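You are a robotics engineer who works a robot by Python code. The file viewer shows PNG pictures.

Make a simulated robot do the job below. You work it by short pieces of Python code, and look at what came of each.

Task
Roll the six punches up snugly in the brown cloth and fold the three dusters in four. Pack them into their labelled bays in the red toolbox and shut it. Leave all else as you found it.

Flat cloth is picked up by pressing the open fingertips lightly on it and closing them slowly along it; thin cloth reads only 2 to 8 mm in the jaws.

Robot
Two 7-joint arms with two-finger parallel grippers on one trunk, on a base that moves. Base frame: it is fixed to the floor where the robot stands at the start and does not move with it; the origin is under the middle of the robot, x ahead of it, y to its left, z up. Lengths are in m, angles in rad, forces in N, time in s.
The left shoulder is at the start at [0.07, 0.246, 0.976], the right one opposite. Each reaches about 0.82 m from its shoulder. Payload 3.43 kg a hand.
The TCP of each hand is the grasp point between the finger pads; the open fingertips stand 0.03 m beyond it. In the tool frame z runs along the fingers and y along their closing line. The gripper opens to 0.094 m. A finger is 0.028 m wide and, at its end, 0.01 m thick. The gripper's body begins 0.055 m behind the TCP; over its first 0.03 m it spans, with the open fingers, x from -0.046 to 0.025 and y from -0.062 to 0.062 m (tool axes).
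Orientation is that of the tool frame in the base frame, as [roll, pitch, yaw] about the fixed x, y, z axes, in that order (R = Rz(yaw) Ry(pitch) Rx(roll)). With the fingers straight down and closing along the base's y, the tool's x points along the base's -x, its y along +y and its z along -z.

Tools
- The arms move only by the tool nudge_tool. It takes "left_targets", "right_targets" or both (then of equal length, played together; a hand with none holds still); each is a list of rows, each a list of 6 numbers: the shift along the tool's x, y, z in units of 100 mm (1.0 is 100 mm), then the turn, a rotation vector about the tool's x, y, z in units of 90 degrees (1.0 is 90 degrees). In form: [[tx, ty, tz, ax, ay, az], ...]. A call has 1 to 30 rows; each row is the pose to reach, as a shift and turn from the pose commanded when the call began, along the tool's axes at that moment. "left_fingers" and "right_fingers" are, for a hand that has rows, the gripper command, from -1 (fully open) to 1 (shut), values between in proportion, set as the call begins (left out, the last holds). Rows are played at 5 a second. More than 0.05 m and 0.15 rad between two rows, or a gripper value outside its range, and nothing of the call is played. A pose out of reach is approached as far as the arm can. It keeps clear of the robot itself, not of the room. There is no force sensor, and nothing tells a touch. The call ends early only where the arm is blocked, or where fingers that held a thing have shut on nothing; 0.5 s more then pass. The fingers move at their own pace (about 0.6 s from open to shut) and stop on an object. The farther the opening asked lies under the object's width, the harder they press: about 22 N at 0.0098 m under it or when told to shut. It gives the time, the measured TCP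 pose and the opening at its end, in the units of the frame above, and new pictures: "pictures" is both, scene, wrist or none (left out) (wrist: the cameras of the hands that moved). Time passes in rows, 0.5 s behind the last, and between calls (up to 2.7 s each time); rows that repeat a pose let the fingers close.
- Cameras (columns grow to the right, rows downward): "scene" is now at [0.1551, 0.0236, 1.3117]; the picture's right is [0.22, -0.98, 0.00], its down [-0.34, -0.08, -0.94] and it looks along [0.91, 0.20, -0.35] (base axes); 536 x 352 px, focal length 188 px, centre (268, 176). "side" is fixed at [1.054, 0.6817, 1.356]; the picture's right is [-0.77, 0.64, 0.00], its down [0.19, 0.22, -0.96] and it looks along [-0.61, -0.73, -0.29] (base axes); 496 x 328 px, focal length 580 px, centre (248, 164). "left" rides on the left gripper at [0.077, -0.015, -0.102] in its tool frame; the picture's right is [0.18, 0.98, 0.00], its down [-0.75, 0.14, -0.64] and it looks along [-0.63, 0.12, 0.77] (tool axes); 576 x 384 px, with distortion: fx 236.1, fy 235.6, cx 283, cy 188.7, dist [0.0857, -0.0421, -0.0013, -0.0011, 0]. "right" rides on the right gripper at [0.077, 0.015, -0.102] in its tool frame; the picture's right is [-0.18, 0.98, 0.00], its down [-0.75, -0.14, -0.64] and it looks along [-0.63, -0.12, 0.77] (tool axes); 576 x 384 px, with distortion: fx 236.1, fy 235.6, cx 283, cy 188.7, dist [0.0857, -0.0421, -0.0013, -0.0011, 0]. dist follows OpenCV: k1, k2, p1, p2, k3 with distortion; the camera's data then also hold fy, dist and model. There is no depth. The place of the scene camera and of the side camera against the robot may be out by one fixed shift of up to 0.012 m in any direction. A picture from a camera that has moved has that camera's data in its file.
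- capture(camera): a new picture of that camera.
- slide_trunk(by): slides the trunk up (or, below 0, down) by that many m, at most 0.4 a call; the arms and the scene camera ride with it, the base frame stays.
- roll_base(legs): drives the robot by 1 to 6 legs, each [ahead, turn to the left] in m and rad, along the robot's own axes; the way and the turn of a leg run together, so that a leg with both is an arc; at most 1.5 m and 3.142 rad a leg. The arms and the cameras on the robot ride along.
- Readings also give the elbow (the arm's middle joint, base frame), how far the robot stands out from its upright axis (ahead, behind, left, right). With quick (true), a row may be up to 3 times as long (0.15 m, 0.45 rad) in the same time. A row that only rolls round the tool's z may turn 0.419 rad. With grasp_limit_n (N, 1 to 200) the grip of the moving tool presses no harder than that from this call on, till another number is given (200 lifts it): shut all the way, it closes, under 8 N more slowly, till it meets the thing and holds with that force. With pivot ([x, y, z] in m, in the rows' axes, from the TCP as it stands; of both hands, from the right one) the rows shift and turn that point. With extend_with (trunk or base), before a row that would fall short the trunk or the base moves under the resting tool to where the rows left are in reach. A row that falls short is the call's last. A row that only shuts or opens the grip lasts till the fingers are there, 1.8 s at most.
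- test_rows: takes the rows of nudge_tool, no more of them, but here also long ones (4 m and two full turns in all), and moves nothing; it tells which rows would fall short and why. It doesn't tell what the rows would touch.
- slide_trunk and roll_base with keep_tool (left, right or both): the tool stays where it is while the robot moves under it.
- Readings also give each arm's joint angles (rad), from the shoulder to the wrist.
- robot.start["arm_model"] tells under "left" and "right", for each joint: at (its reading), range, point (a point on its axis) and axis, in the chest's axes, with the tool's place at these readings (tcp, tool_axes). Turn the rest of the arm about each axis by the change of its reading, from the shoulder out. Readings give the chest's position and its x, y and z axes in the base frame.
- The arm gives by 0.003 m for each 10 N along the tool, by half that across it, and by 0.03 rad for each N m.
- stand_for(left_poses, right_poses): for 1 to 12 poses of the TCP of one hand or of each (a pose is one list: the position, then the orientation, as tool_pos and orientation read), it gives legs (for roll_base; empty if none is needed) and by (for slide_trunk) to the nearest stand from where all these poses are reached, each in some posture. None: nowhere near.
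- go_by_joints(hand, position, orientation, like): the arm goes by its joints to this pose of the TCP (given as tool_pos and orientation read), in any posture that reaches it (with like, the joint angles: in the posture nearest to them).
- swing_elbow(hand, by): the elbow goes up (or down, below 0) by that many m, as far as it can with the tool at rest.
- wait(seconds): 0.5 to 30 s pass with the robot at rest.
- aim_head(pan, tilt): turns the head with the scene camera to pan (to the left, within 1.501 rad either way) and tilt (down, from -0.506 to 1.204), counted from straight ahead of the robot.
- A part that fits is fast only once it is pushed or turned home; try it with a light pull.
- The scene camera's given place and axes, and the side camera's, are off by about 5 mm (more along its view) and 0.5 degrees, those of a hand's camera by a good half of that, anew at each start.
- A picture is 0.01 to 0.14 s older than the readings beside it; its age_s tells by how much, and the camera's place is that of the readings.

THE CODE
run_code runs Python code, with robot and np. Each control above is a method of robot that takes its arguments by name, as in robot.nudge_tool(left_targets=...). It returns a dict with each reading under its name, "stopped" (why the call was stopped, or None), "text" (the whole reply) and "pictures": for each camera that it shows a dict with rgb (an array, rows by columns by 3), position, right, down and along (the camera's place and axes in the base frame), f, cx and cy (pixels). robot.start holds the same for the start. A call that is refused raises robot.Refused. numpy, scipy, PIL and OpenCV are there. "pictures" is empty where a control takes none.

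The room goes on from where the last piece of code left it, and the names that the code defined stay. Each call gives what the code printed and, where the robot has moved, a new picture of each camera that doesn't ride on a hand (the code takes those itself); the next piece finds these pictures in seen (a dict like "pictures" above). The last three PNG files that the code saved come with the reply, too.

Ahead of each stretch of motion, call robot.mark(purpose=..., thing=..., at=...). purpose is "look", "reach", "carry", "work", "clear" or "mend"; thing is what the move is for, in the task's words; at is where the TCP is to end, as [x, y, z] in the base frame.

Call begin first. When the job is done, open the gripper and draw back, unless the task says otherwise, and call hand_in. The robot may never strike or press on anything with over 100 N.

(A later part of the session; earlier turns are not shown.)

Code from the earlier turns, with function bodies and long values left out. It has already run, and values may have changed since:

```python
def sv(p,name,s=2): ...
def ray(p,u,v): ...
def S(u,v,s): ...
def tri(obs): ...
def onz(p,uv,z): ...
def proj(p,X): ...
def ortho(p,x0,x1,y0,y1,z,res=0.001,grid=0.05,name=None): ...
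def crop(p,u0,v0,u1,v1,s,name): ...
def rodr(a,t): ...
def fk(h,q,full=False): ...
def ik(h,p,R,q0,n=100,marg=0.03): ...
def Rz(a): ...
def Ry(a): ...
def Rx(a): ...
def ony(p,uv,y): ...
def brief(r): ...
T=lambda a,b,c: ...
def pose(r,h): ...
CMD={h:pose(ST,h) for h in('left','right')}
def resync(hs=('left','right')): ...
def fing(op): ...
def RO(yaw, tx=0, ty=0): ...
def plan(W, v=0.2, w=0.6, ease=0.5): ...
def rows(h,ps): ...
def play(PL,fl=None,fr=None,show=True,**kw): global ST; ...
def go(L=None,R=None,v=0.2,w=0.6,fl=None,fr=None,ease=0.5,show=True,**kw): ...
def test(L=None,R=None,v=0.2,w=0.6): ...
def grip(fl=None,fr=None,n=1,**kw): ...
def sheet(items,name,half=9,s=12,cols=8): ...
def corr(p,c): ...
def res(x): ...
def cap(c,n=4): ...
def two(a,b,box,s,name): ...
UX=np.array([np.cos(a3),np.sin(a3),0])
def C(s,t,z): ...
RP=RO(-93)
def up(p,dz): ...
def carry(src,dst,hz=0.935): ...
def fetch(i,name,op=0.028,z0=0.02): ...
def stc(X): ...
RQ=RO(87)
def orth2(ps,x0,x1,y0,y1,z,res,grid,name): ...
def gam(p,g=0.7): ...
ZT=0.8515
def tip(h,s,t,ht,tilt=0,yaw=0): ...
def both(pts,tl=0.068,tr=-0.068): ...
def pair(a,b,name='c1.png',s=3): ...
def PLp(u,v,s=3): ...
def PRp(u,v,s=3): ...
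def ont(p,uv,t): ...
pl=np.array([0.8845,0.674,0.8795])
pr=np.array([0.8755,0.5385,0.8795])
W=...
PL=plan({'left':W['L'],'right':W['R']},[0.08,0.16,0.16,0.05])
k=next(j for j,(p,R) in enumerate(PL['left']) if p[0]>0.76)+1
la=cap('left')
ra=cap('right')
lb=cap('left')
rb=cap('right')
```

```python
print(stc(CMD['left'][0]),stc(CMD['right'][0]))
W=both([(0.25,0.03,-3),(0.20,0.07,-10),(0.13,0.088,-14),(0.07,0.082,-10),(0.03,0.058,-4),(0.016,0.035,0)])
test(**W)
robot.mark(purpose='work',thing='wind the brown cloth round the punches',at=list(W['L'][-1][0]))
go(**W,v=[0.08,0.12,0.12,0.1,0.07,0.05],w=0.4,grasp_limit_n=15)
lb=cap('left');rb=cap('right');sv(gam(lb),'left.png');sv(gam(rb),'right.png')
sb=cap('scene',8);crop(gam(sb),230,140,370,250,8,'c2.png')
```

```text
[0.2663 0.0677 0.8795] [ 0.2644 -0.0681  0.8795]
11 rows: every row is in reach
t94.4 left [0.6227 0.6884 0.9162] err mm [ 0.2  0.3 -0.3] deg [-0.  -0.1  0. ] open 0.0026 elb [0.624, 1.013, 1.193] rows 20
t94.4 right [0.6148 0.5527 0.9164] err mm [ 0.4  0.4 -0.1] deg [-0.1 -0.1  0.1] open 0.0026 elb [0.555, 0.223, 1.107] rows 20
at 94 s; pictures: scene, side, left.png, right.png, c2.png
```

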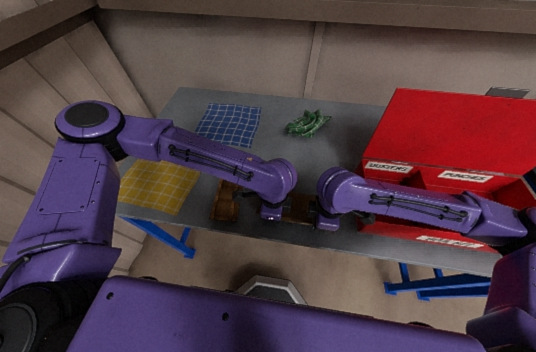

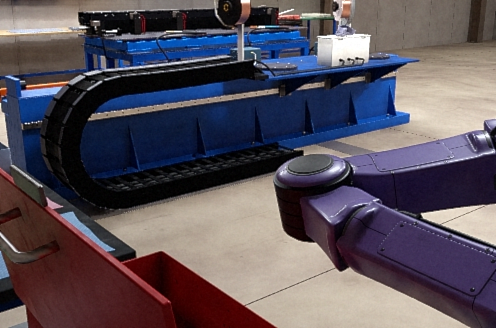

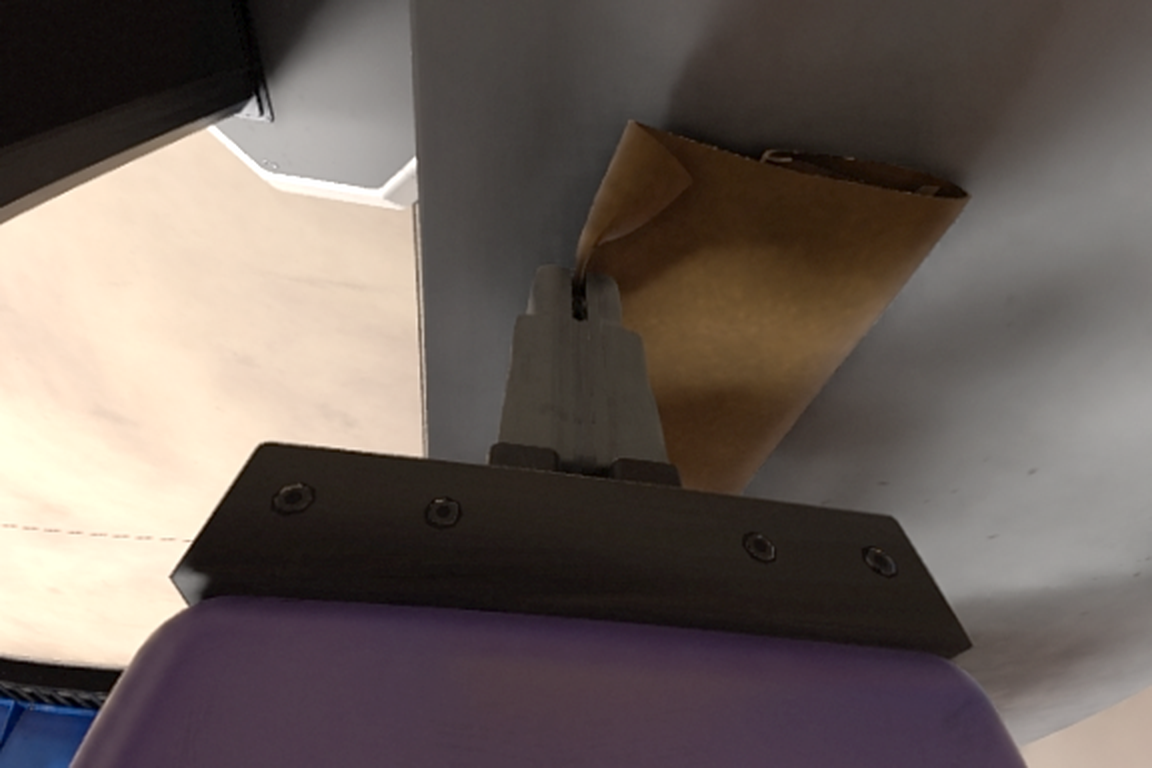

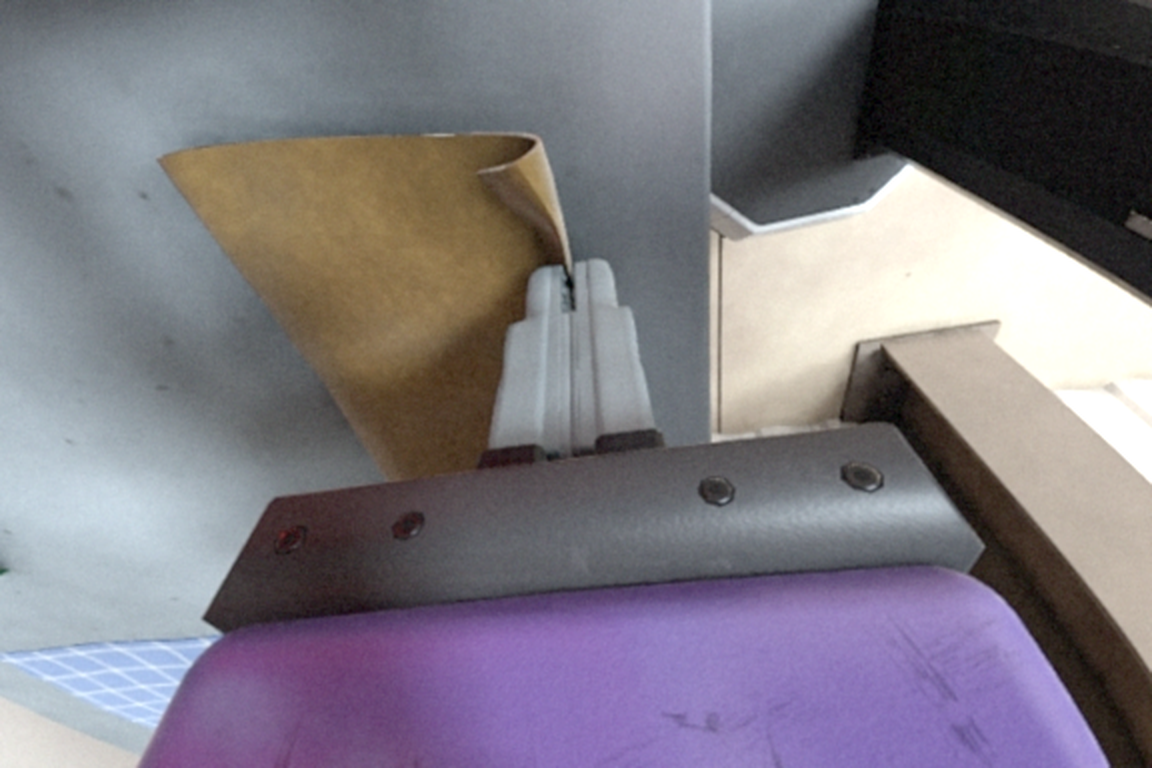

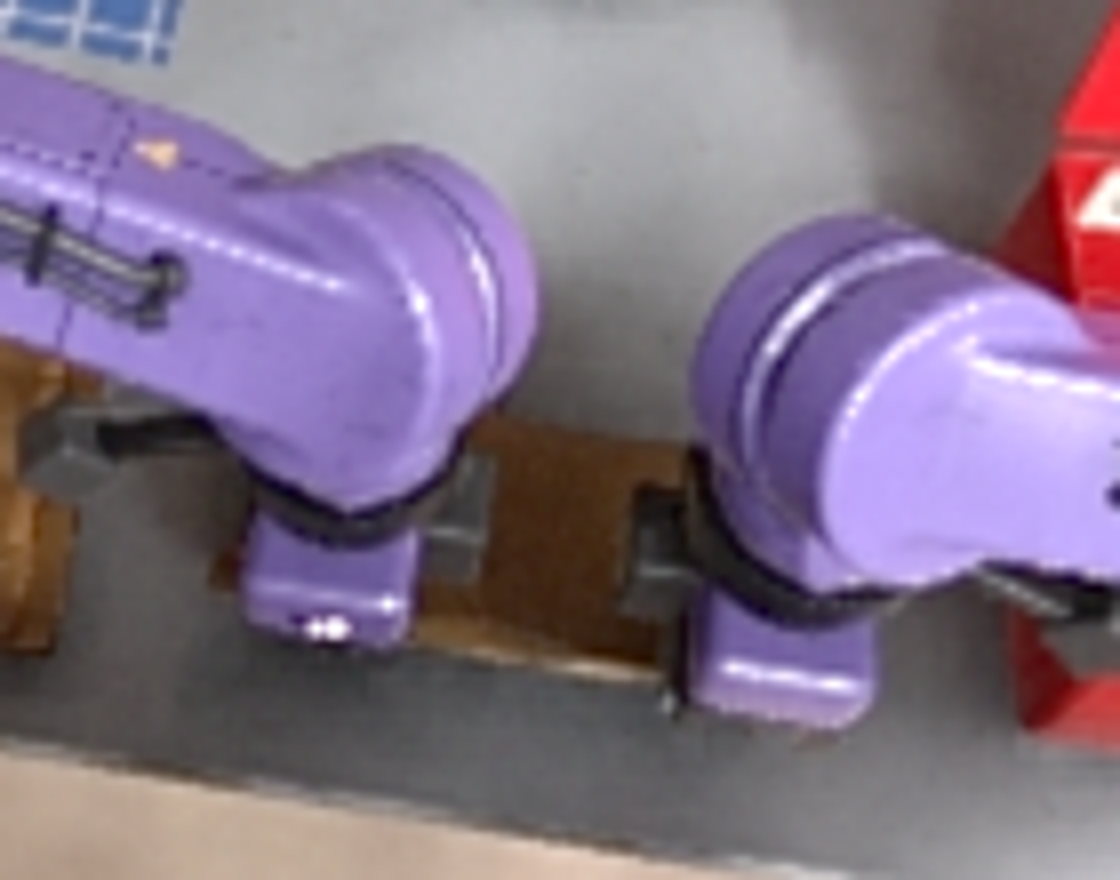

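```python
print('L front',[stc(onz(lb,S(*uv,2),0.860)) for uv in [(970,197),(900,292),(830,380),(745,490)]],'rear',stc(onz(lb,S(765,157,2),0.858)))
print('R front',[stc(onz(rb,S(*uv,2),0.860)) for uv in [(158,160),(230,255),(310,365),(388,476)]])
print('scene',[stc(onz(sb,(u/8+230-.44,v/8+140-.44),0.868)) for u,v in [(480,415),(680,442)]])
crop(gam(lb,0.5),300,50,500,130,7,'c1.png')
```

```text
L front [array([0.1381, 0.1135, 0.86  ]), array([0.1381, 0.0786, 0.86  ]), array([0.1362, 0.035 , 0.86  ]), array([ 0.1333, -0.0441,  0.86  ])] rear [0.0694 0.1135 0.858 ]
R front [array([ 0.1341, -0.1236,  0.86  ]), array([ 0.1325, -0.0916,  0.86  ]), array([ 0.1317, -0.0413,  0.86  ]), array([0.131 , 0.0346, 0.86  ])]
scene [array([0.1252, 0.0228, 0.868 ]), array([ 0.1273, -0.0622,  0.868 ])]
at 94 s; pictures: c1.png
```

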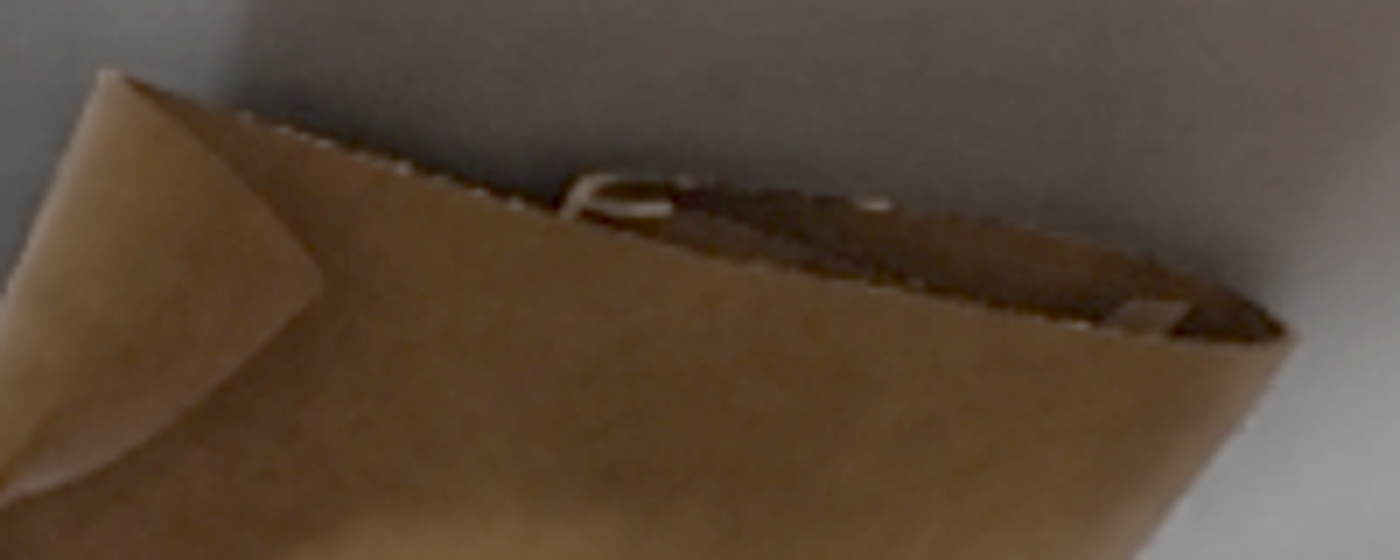

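```python
W=both([(0.015,0.022,0),(0.016,0.010,0)])
robot.mark(purpose='work',thing='wind the brown cloth round the punches',at=list(W['L'][-1][0]))
go(**W,v=0.05)
lb=cap('left');rb=cap('right');pair(lb,rb)
grip(fl=0.016,fr=0.016,show=False)
W=both([(0.006,0.018,2),(0.002,0.034,4),(0.02,0.055,3)])
test(**W)
robot.mark(purpose='clear',thing='the far hem of the brown cloth',at=list(W['L'][-1][0]))
go(**W,v=0.07)
lb=cap('left');rb=cap('right');sv(gam(lb),'left.png');sv(gam(rb),'right.png')
```

```text
t95.9 left [0.6223 0.6881 0.8911] err mm [-0.2  0.  -0.4] deg [-0.  -0.2  0. ] open 0.0026 elb [0.627, 1.009, 1.181] rows 6
t95.9 right [0.6146 0.5525 0.8913] err mm [ 0.2  0.2 -0.2] deg [-0.1 -0.1  0.1] open 0.0026 elb [0.552, 0.223, 1.095] rows 6
3 rows: every row is in reach
t98.4 left [0.6283 0.6878 0.9365] err mm [0.2 0.  0. ] deg [ 0.2  0.3 -0. ] open 0.0154 elb [0.623, 1.013, 1.205] rows 7
t98.4 right [0.6196 0.5521 0.9363] err mm [-0.4  0.1 -0.2] deg [ 0.1 -0.2  0.1] open 0.0163 elb [0.558, 0.223, 1.121] rows 7
at 98 s; pictures: scene, side, c1.png, left.png, right.png
```

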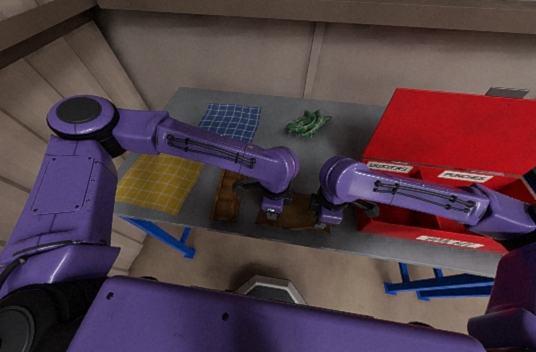

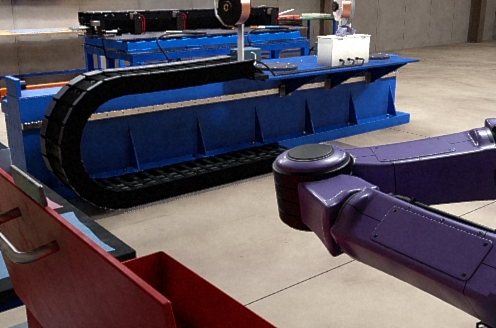

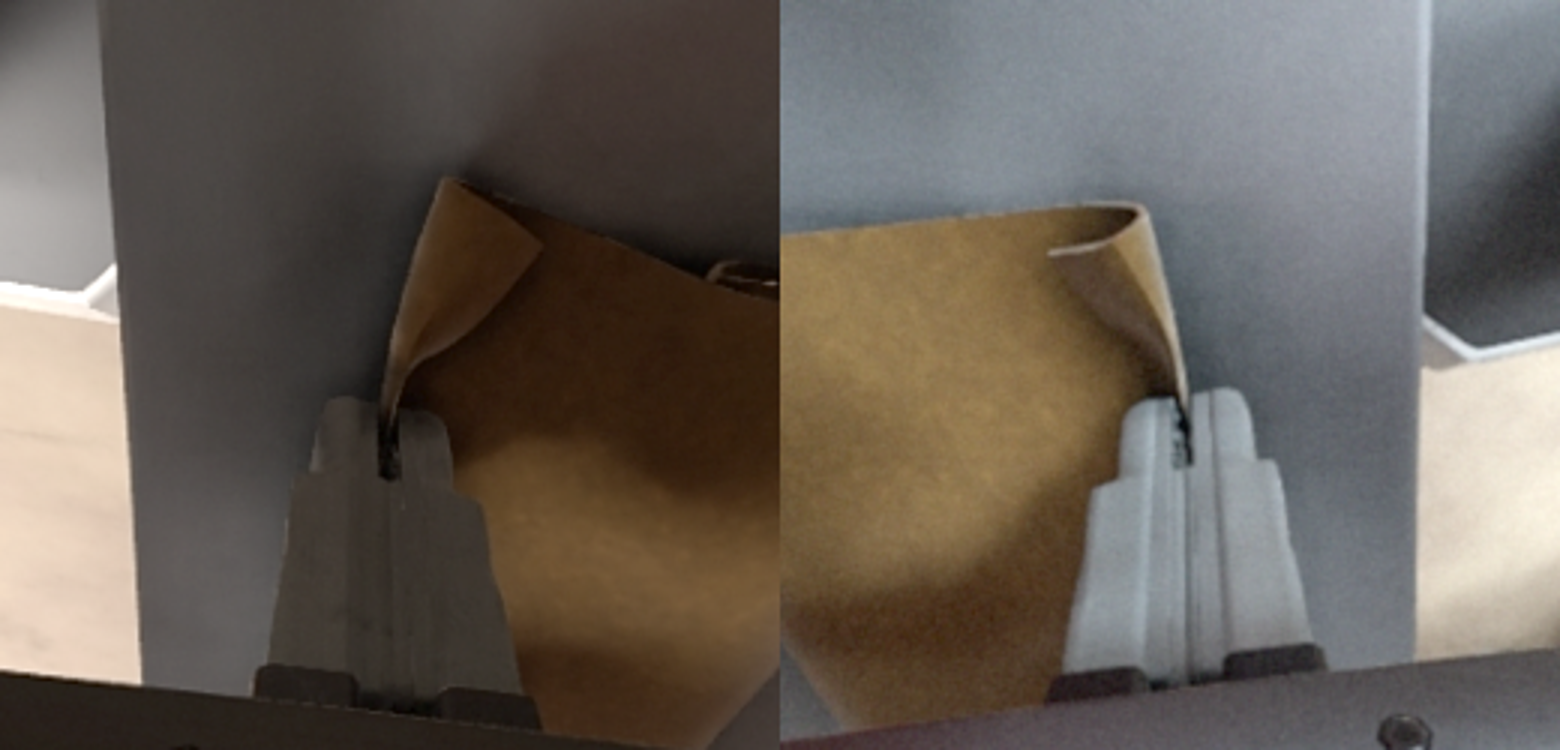

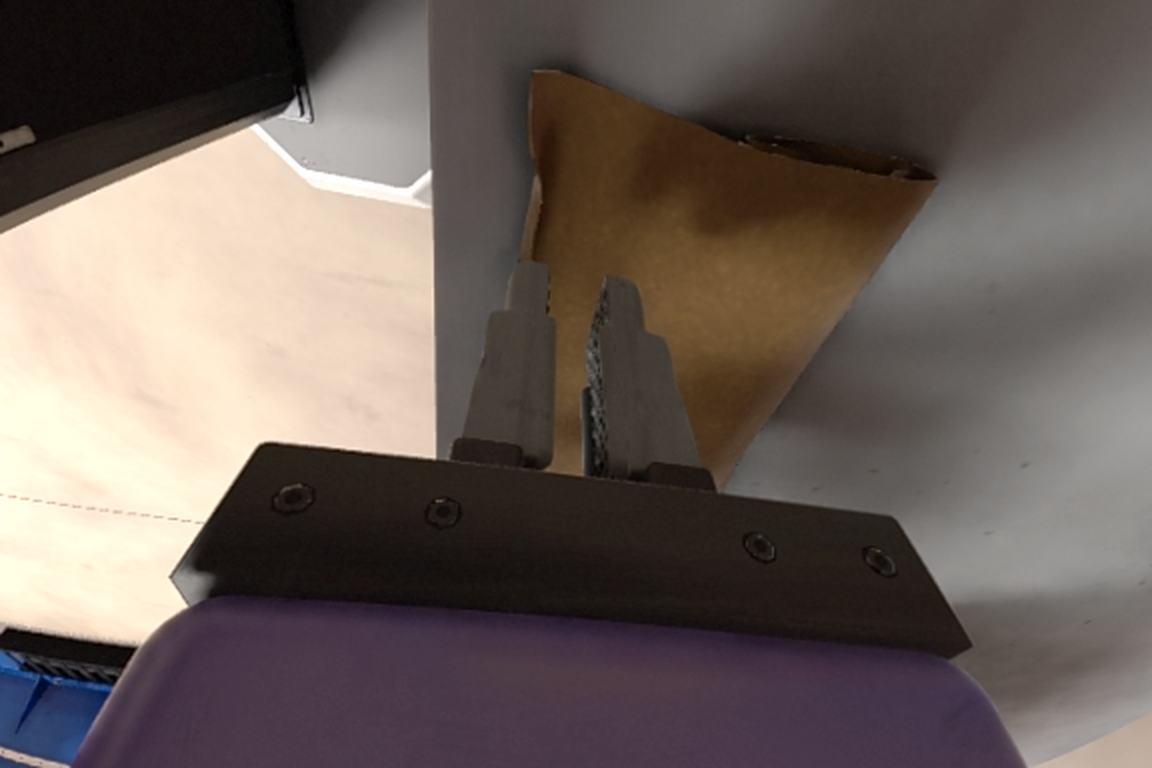

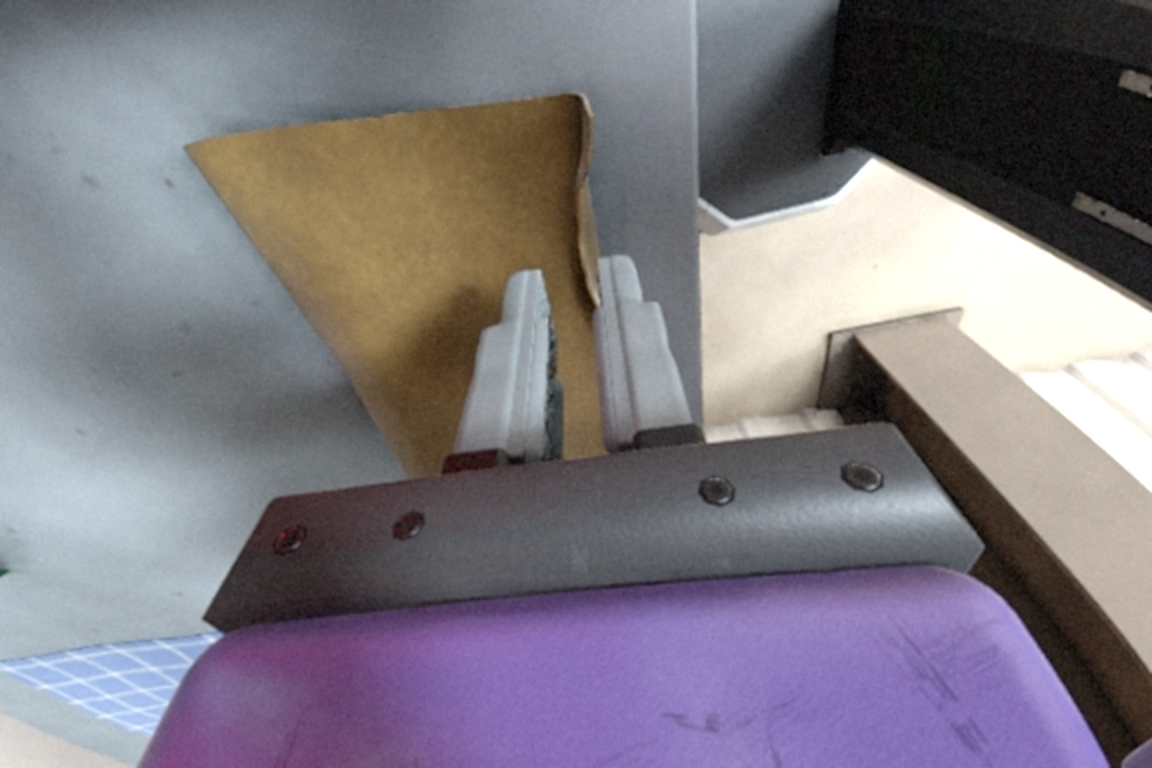

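```python
W=dict(L=[tip('left',0.07,0.035,0.058),tip('left',0.102,0.014,0.035)],R=[tip('right',0.05,-0.12,0.07),tip('right',0.085,-0.155,0.075)])
test(**W)
robot.mark(purpose='reach',thing='the roll of punches',at=list(tip('left',0.102,0.014,0.003)[0]))
go(**W,v=0.12,fl=0.072,fr=0.07)
la=cap('left');
print('front',[stc(onz(la,S(*uv,2),0.860)) for uv in []])
sv(gam(la),'left.png');sv(gam(cap('right')),'right.png')
ortho(gam(la),0.58,0.78,0.52,0.78,0.862,0.0003,0.02,'o1.png');
```

```text
6 rows: every row is in reach
t100.5 left [0.7053 0.6293 0.9166] err mm [-0.3 -0.3  0.1] deg [-0.1 -0.1 -0. ] open 0.0723 elb [0.641, 0.951, 1.181] rows 8
t100.5 right [0.6802 0.4615 0.9568] err mm [ 0.4 -0.3  0.3] deg [-0.1 -0.   0.1] open 0.0701 elb [0.505, 0.176, 1.133] rows 8
front []
at 101 s; pictures: scene, side, left.png, right.png, o1.png
```

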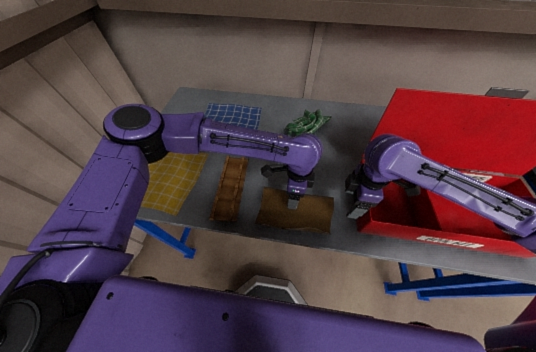

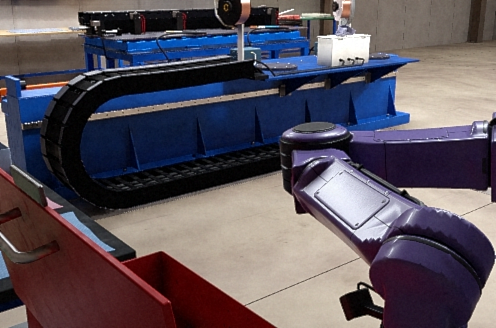

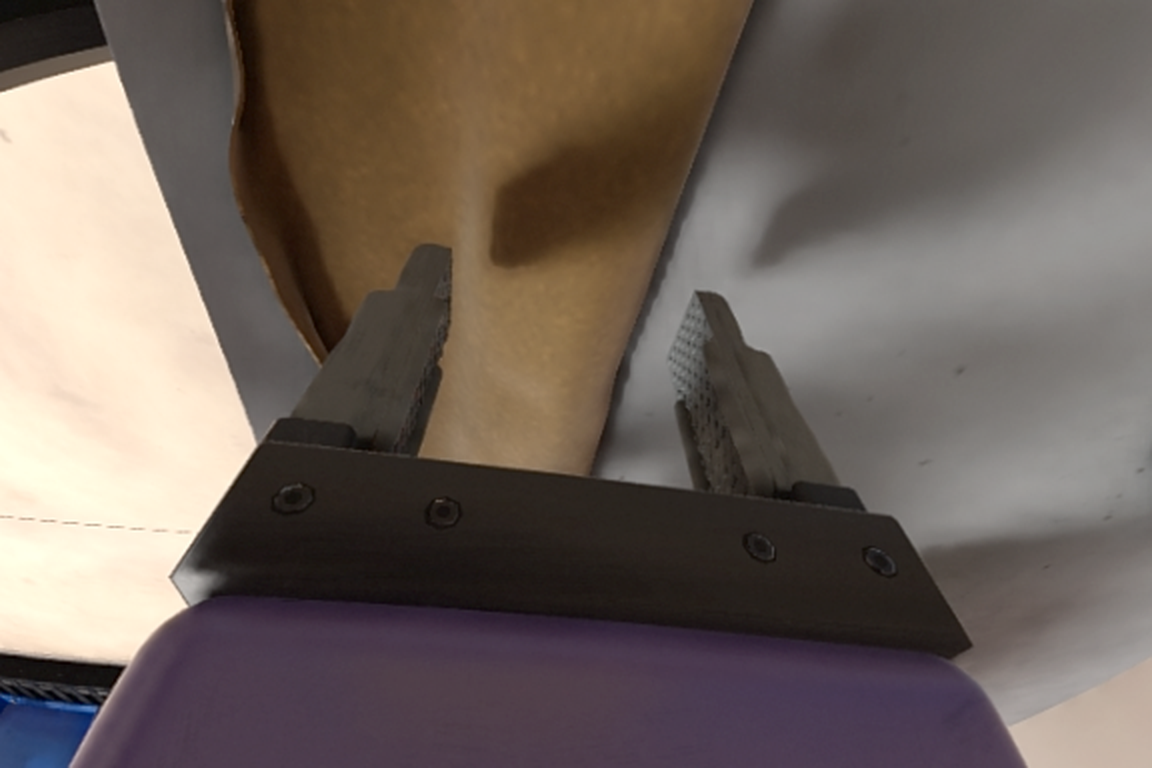

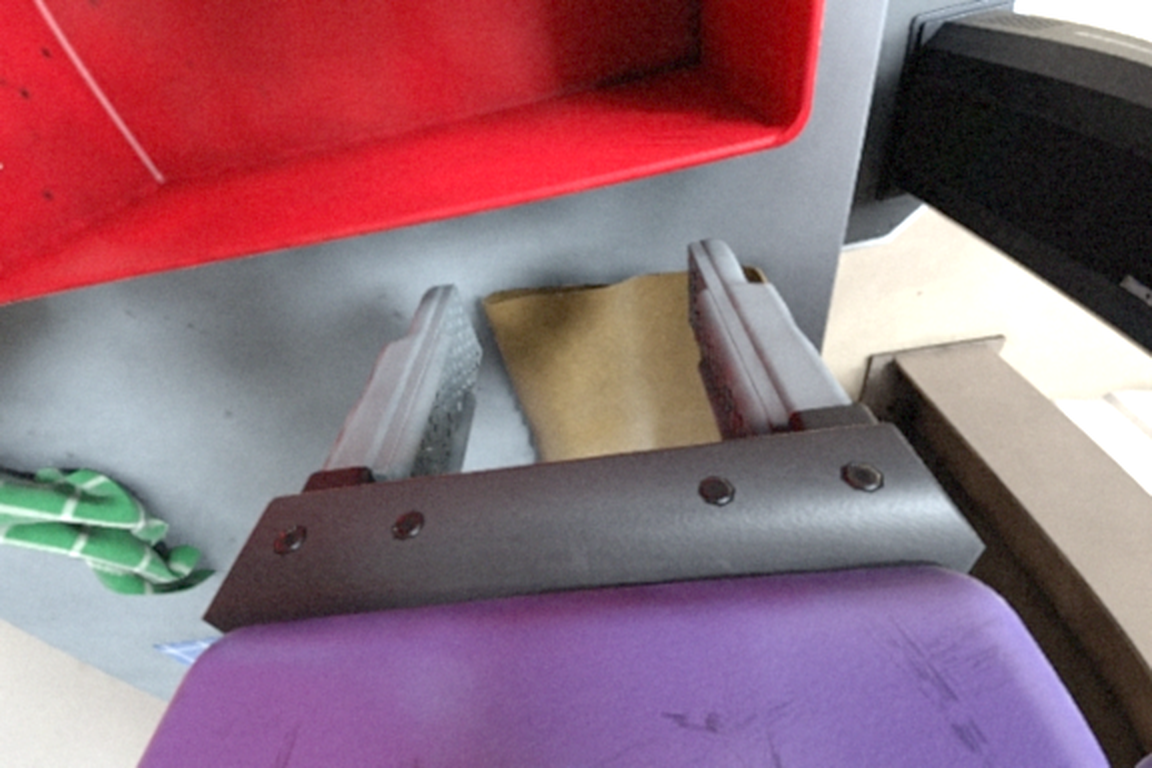

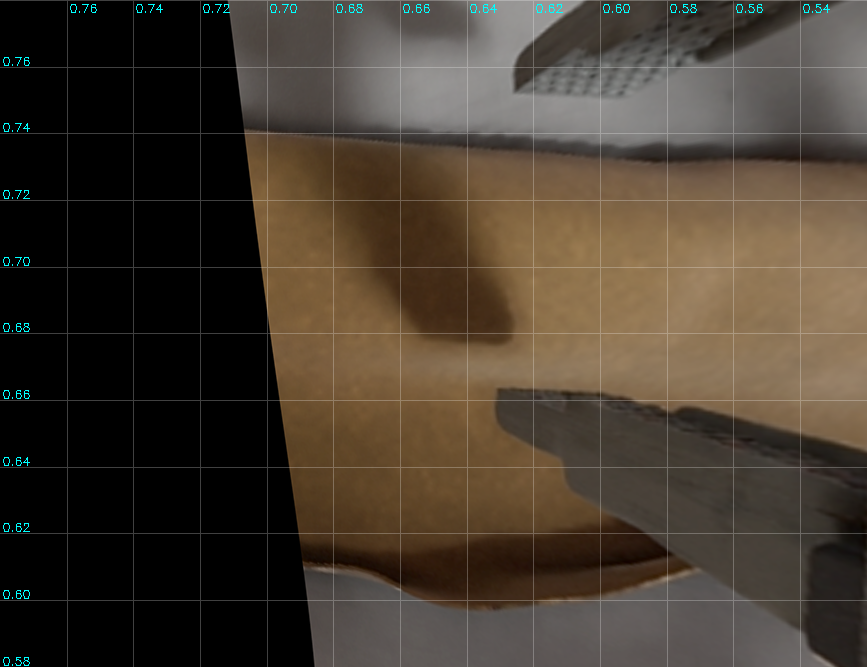

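```python
go(L=[tip('left',0.098,0.014,0.003)],v=0.06,fl=0.078)
la=cap('left')
robot.mark(purpose='work',thing='the roll of punches',at=list(tip('left',0.103,0.014,0.003)[0]))
play({'left':[tip('left',s,0.014,0.003) for s in (0.100,0.102,0.103,0.103,0.103)]},fl=0.0,grasp_limit_n=7.5)
grip(fl=0,grasp_limit_n=16)
lb=cap('left');two(gam(la),gam(lb),(150,0,410,250),3,'c1.png')
sv(gam(cap('right')),'right.png')
```

```text
t102.1 left [0.7021 0.6299 0.8844] err mm [ 0.5  0.  -0.1] deg [-0.  -0.1 -0. ] open 0.0781 elb [0.642, 0.949, 1.163] rows 6
t103.6 left [0.7067 0.6294 0.8843] err mm [ 0.1 -0.2 -0.2] deg [-0. -0. -0.] open 0.0579 elb [0.642, 0.947, 1.162] rows 5
t104.4 left [0.7069 0.6295 0.8857] err mm [ 0.3 -0.1  1.2] deg [-0.  -0.   0.1] open 0.0454 elb [0.642, 0.947, 1.163] rows 1
at 105 s; pictures: scene, side, c1.png, right.png
```

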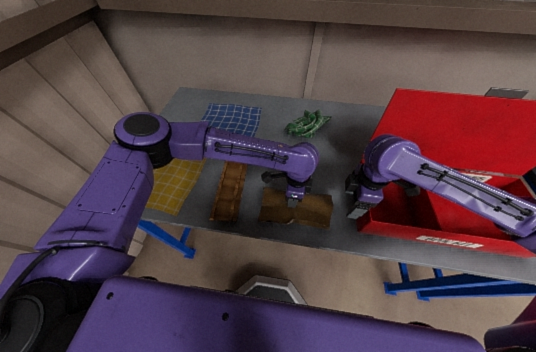

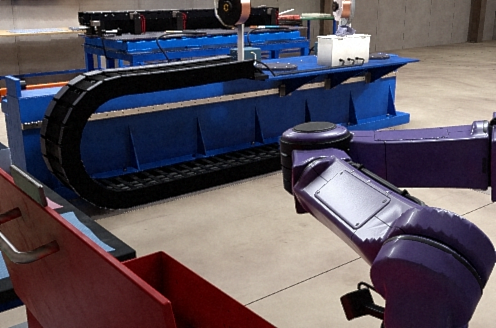

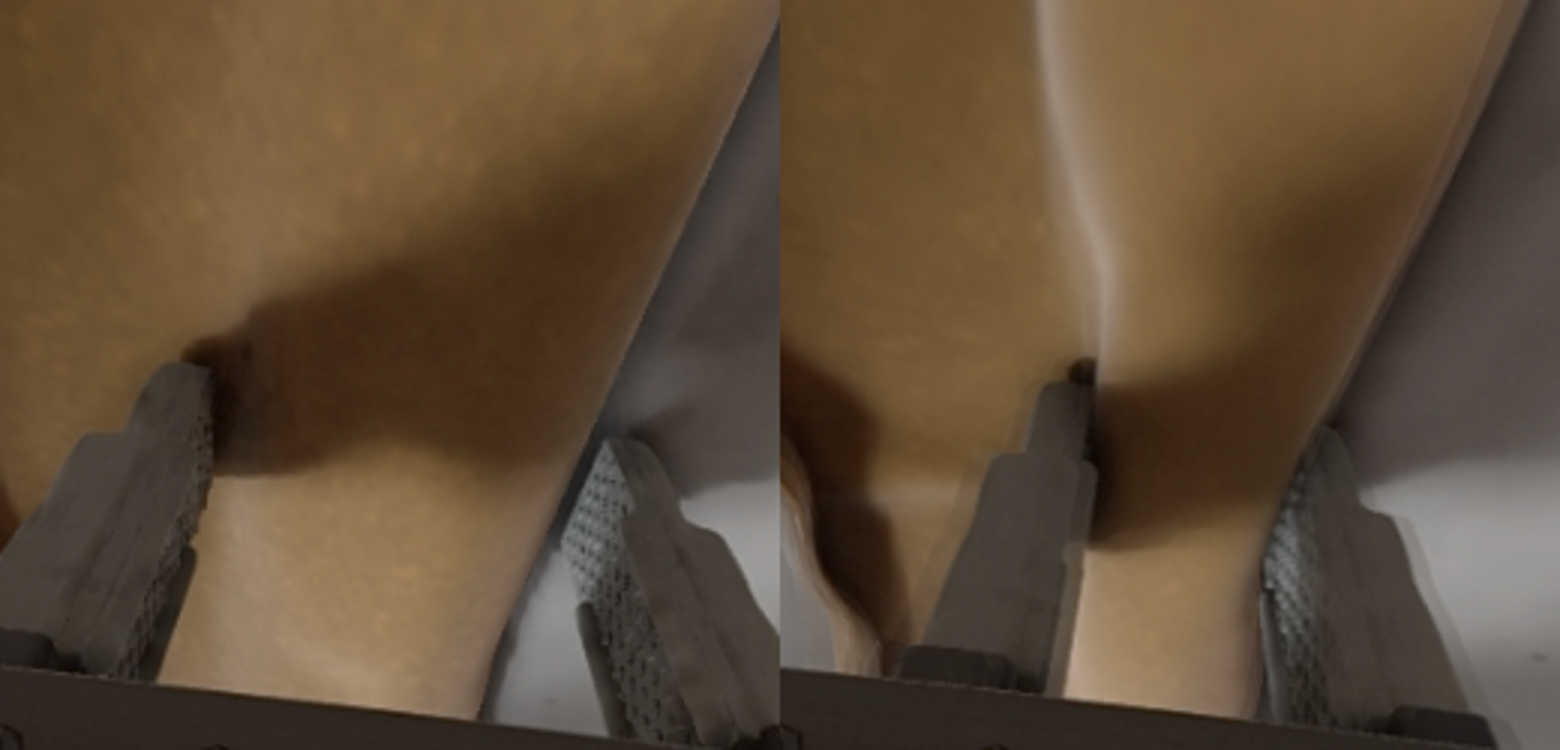

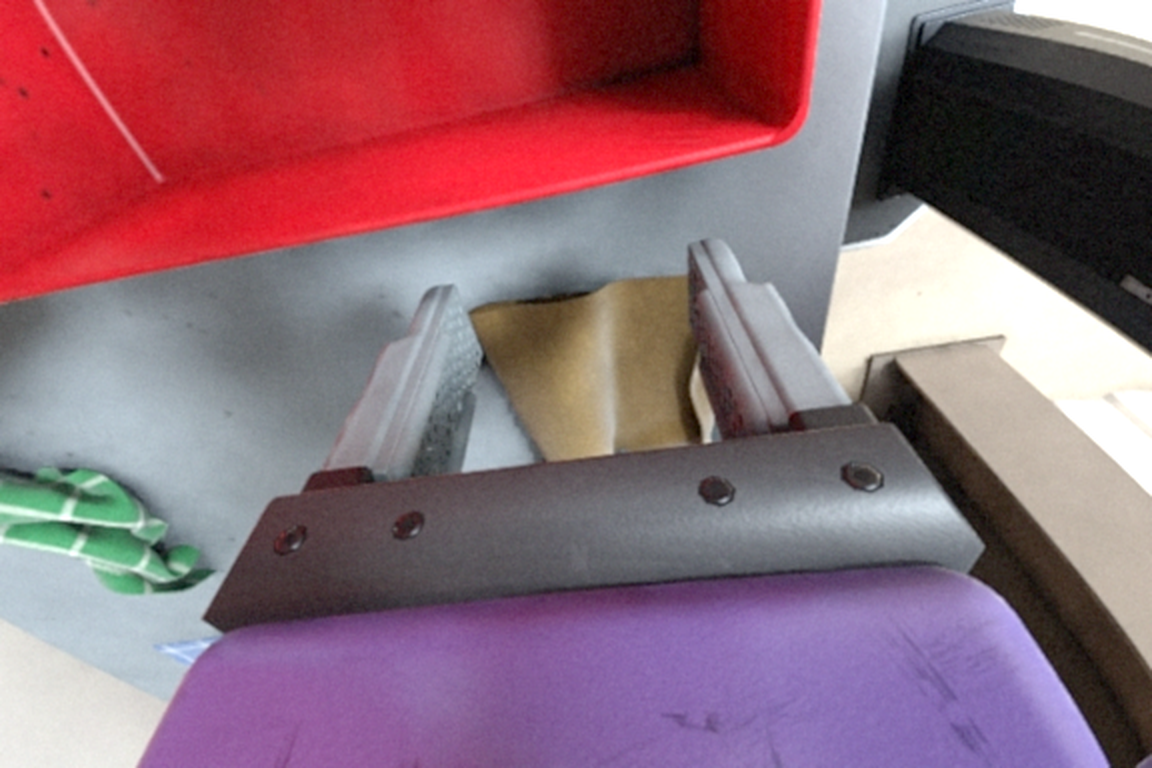

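```python
r=robot.capture(camera='left');print({k:v for k,v in r.items() if k not in('pictures',)})
lb=cap('left');sv(gam(lb),'left.png')
sb=cap('scene',8);crop(gam(sb),230,150,370,250,8,'c2.png')
```

```text
{'stopped': None, 'text': 'taken', 'taken': ''}
at 105 s; pictures: left.png, c2.png
```

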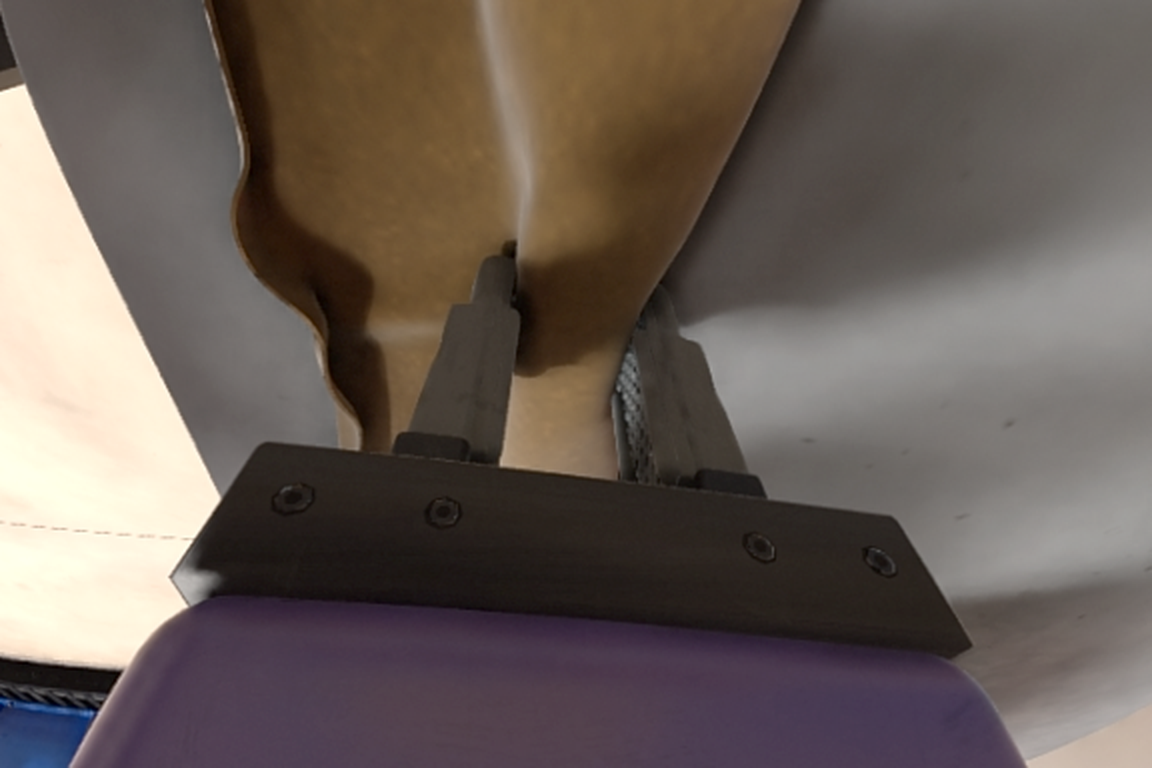

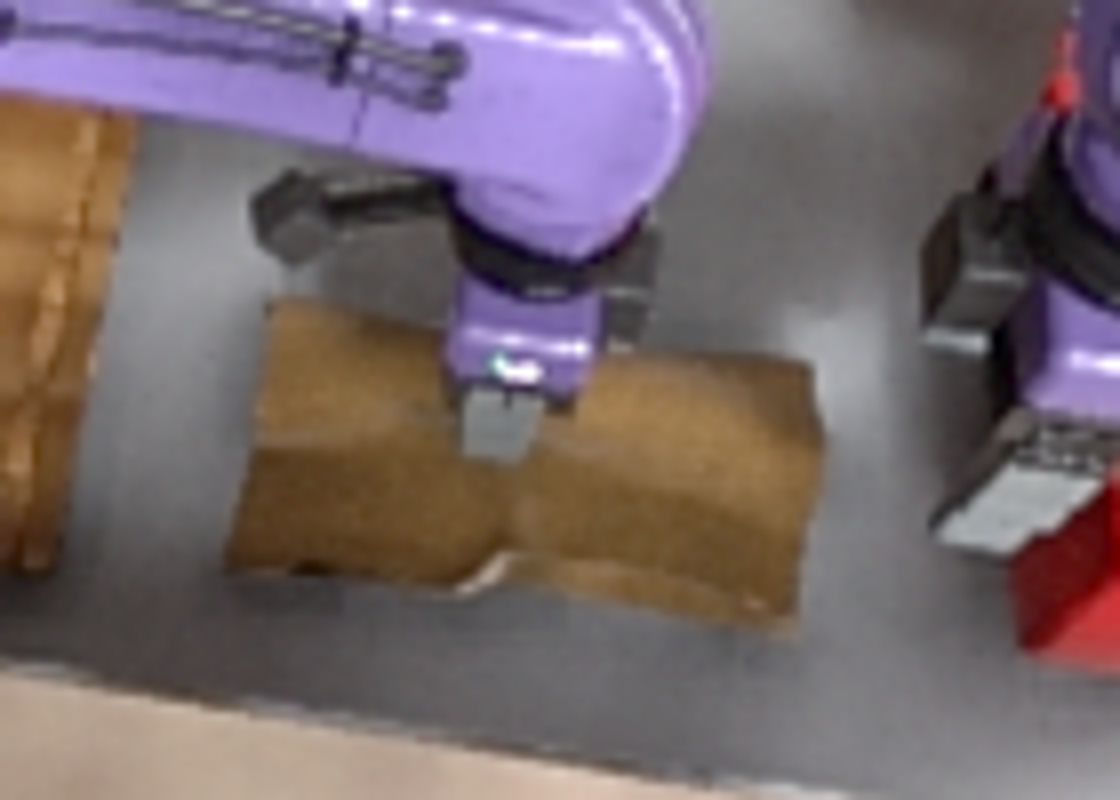

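```python
robot.mark(purpose='work',thing='roll the punches onto the tail of the cloth',at=list(tip('left',0.115,0.014,0.085)[0]))
go(L=[tip('left',0.104,0.014,0.025),tip('left',0.115,0.014,0.085)],v=[0.04,0.07],grasp_limit_n=20)
lb=cap('left');sv(gam(lb),'left.png');rb=cap('right');sv(gam(rb),'right.png')
sb=cap('scene',8);crop(gam(sb),230,150,370,250,8,'c2.png')
```

```text
t107.7 left [0.7191 0.6288 0.9661] err mm [ 0.5 -0.2 -0.4] deg [ 0.2 -0.2  0.1] open 0.0154 elb [0.638, 0.951, 1.206] rows 10
at 108 s; pictures: scene, side, left.png, right.png, c2.png
```

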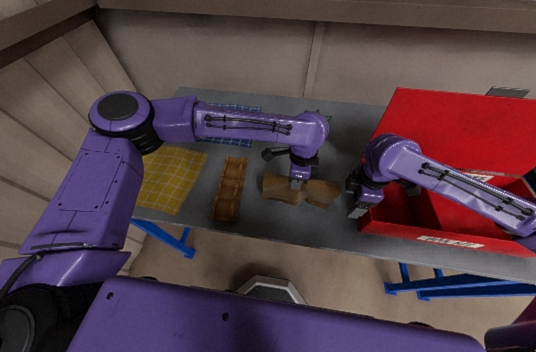

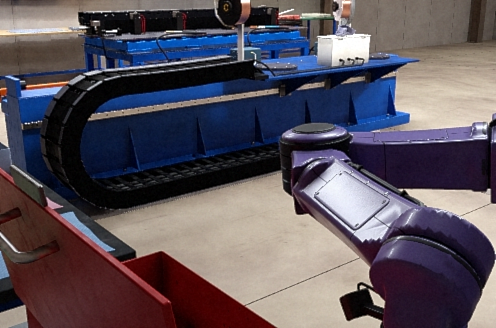

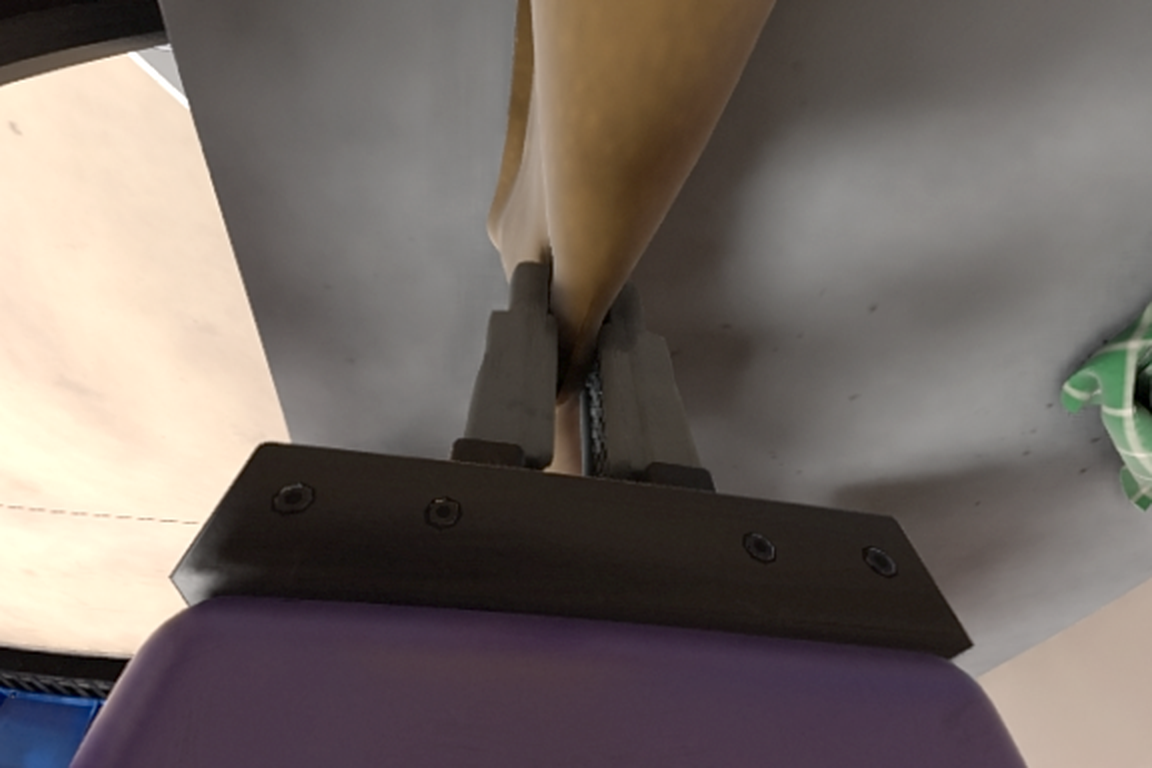

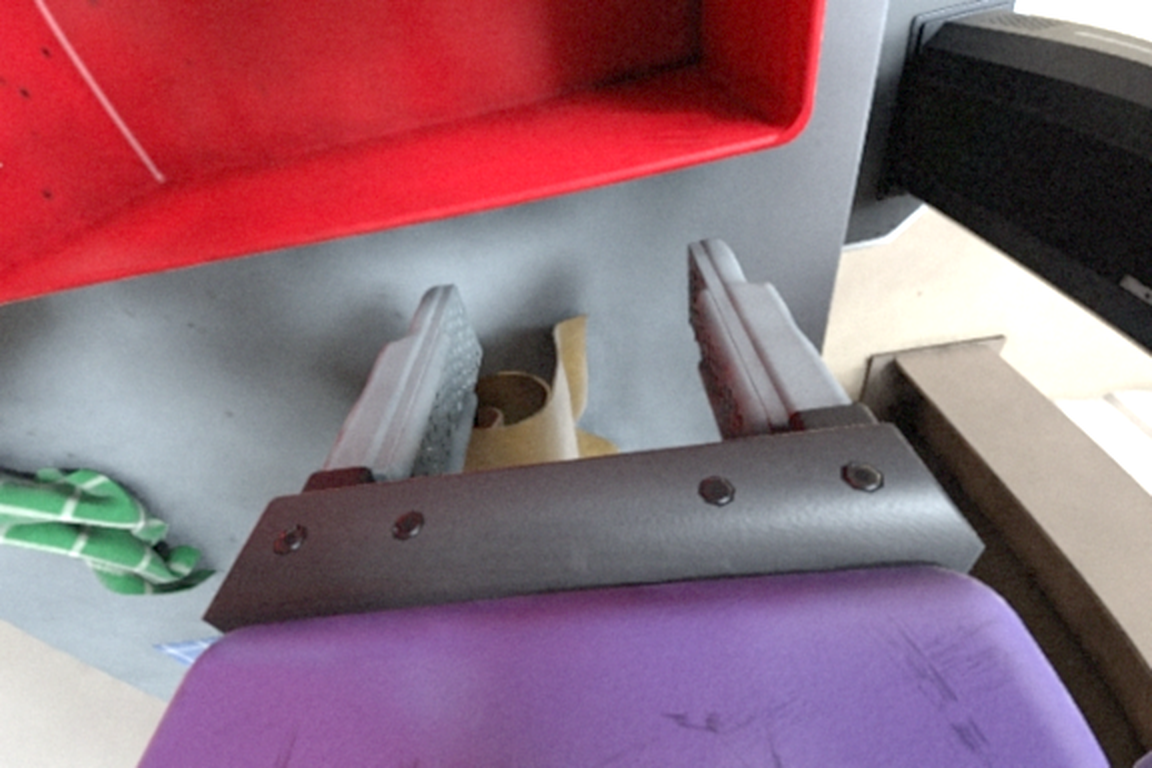

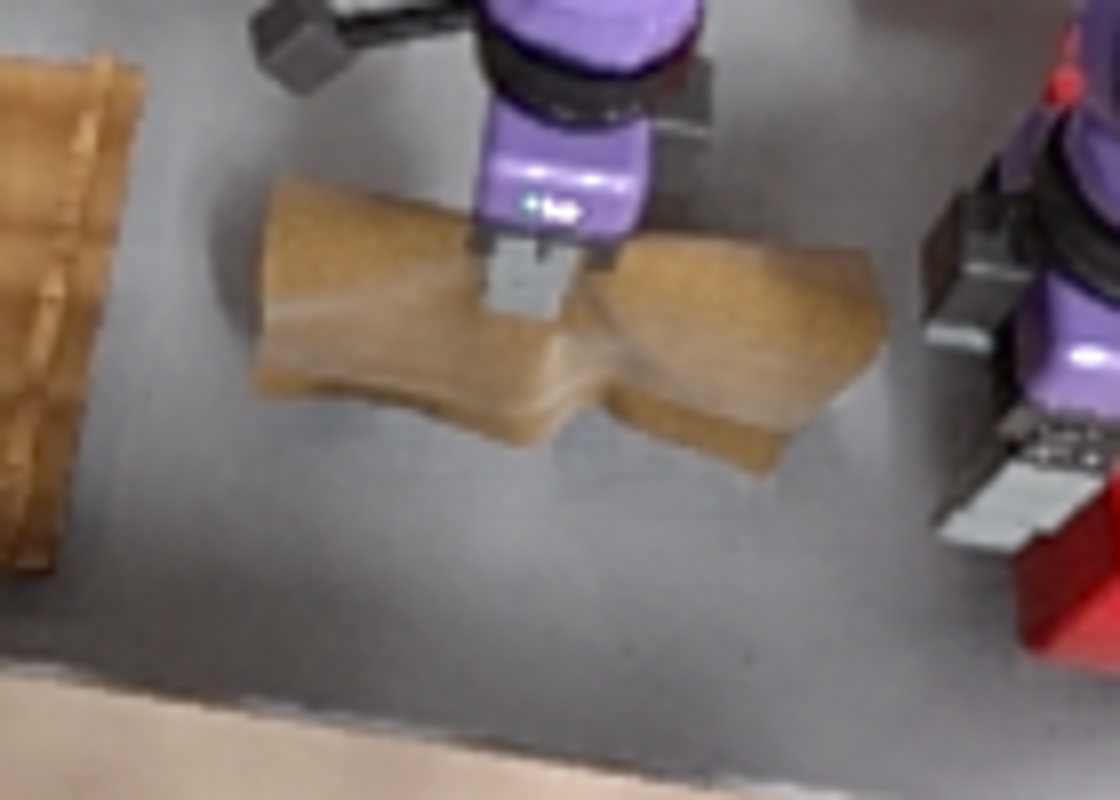

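```python
rb=cap('right',10)
crop(gam(rb,0.6),215,145,325,240,10,'c1.png')
for nm,uv in [('hem',(586,316)),('curl',(554,324)),('tail mid',(556,375)),('tail top',(548,405)),('top',(520,424)),('top2',(480,430)),('bottom',(510,373)),('bot front',(478,380)),('rear inner',(548,390))]:
    print(nm,stc(ont(rb,S(*uv,2),-0.119))-[0,0,ZT])
for nm,(u,v) in [('hemL',(252,395)),('hem mid',(530,445)),('hem notch',(603,402)),('hemR',(768,476)),('topL',(280,180)),('topR',(868,252)),('R',(886,325))]:
    print(nm,[stc(onz(sb,(u/8+230-.44,v/8+150-.44),ZT+hh))[:2] for hh in (0.01,0.03,0.1)])
for uv in [(517,2),(510,110),(487,225),(503,268)]:print([stc(onz(lb,S(*uv,2),ZT+hh))[:2] for hh in (0.01,0.03)])
```

```text
hem [ 0.0849 -0.119   0.0272]
curl [ 0.0995 -0.119   0.0297]
tail mid [ 0.0979 -0.119   0.0659]
tail top [ 0.1005 -0.119   0.0825]
top [ 0.1104 -0.119   0.0904]
top2 [ 0.1249 -0.119   0.0907]
bottom [ 0.1169 -0.119   0.0605]
bot front [ 0.13   -0.119   0.0621]
rear inner [ 0.1008 -0.119   0.0742]
hemL [array([0.0828, 0.1142]), array([0.0731, 0.1117]), array([0.0391, 0.1027])]
hem mid [array([ 0.0807, -0.0037]), array([ 0.0711, -0.0021]), array([0.0373, 0.0033])]
hem notch [array([ 0.1059, -0.0321]), array([ 0.0953, -0.0295]), array([ 0.0585, -0.0206])]
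hemR [array([ 0.0842, -0.1009]), array([ 0.0745, -0.0959]), array([ 0.0403, -0.0786])]
topL [array([0.1936, 0.1233]), array([0.18  , 0.1204]), array([0.1324, 0.1103])]
topR [array([ 0.2019, -0.144 ]), array([ 0.188 , -0.1375]), array([ 0.1394, -0.1149])]
R [array([ 0.165 , -0.1507]), array([ 0.1524, -0.144 ]), array([ 0.1084, -0.1206])]
[array([0.0853, 0.0796]), array([0.0866, 0.0807])]
[array([0.0862, 0.0482]), array([0.0874, 0.0523])]
[array([0.0808, 0.0024]), array([0.0825, 0.0109])]
[array([ 0.0896, -0.0169]), array([ 0.0905, -0.0064])]
at 108 s; pictures: c1.png
```

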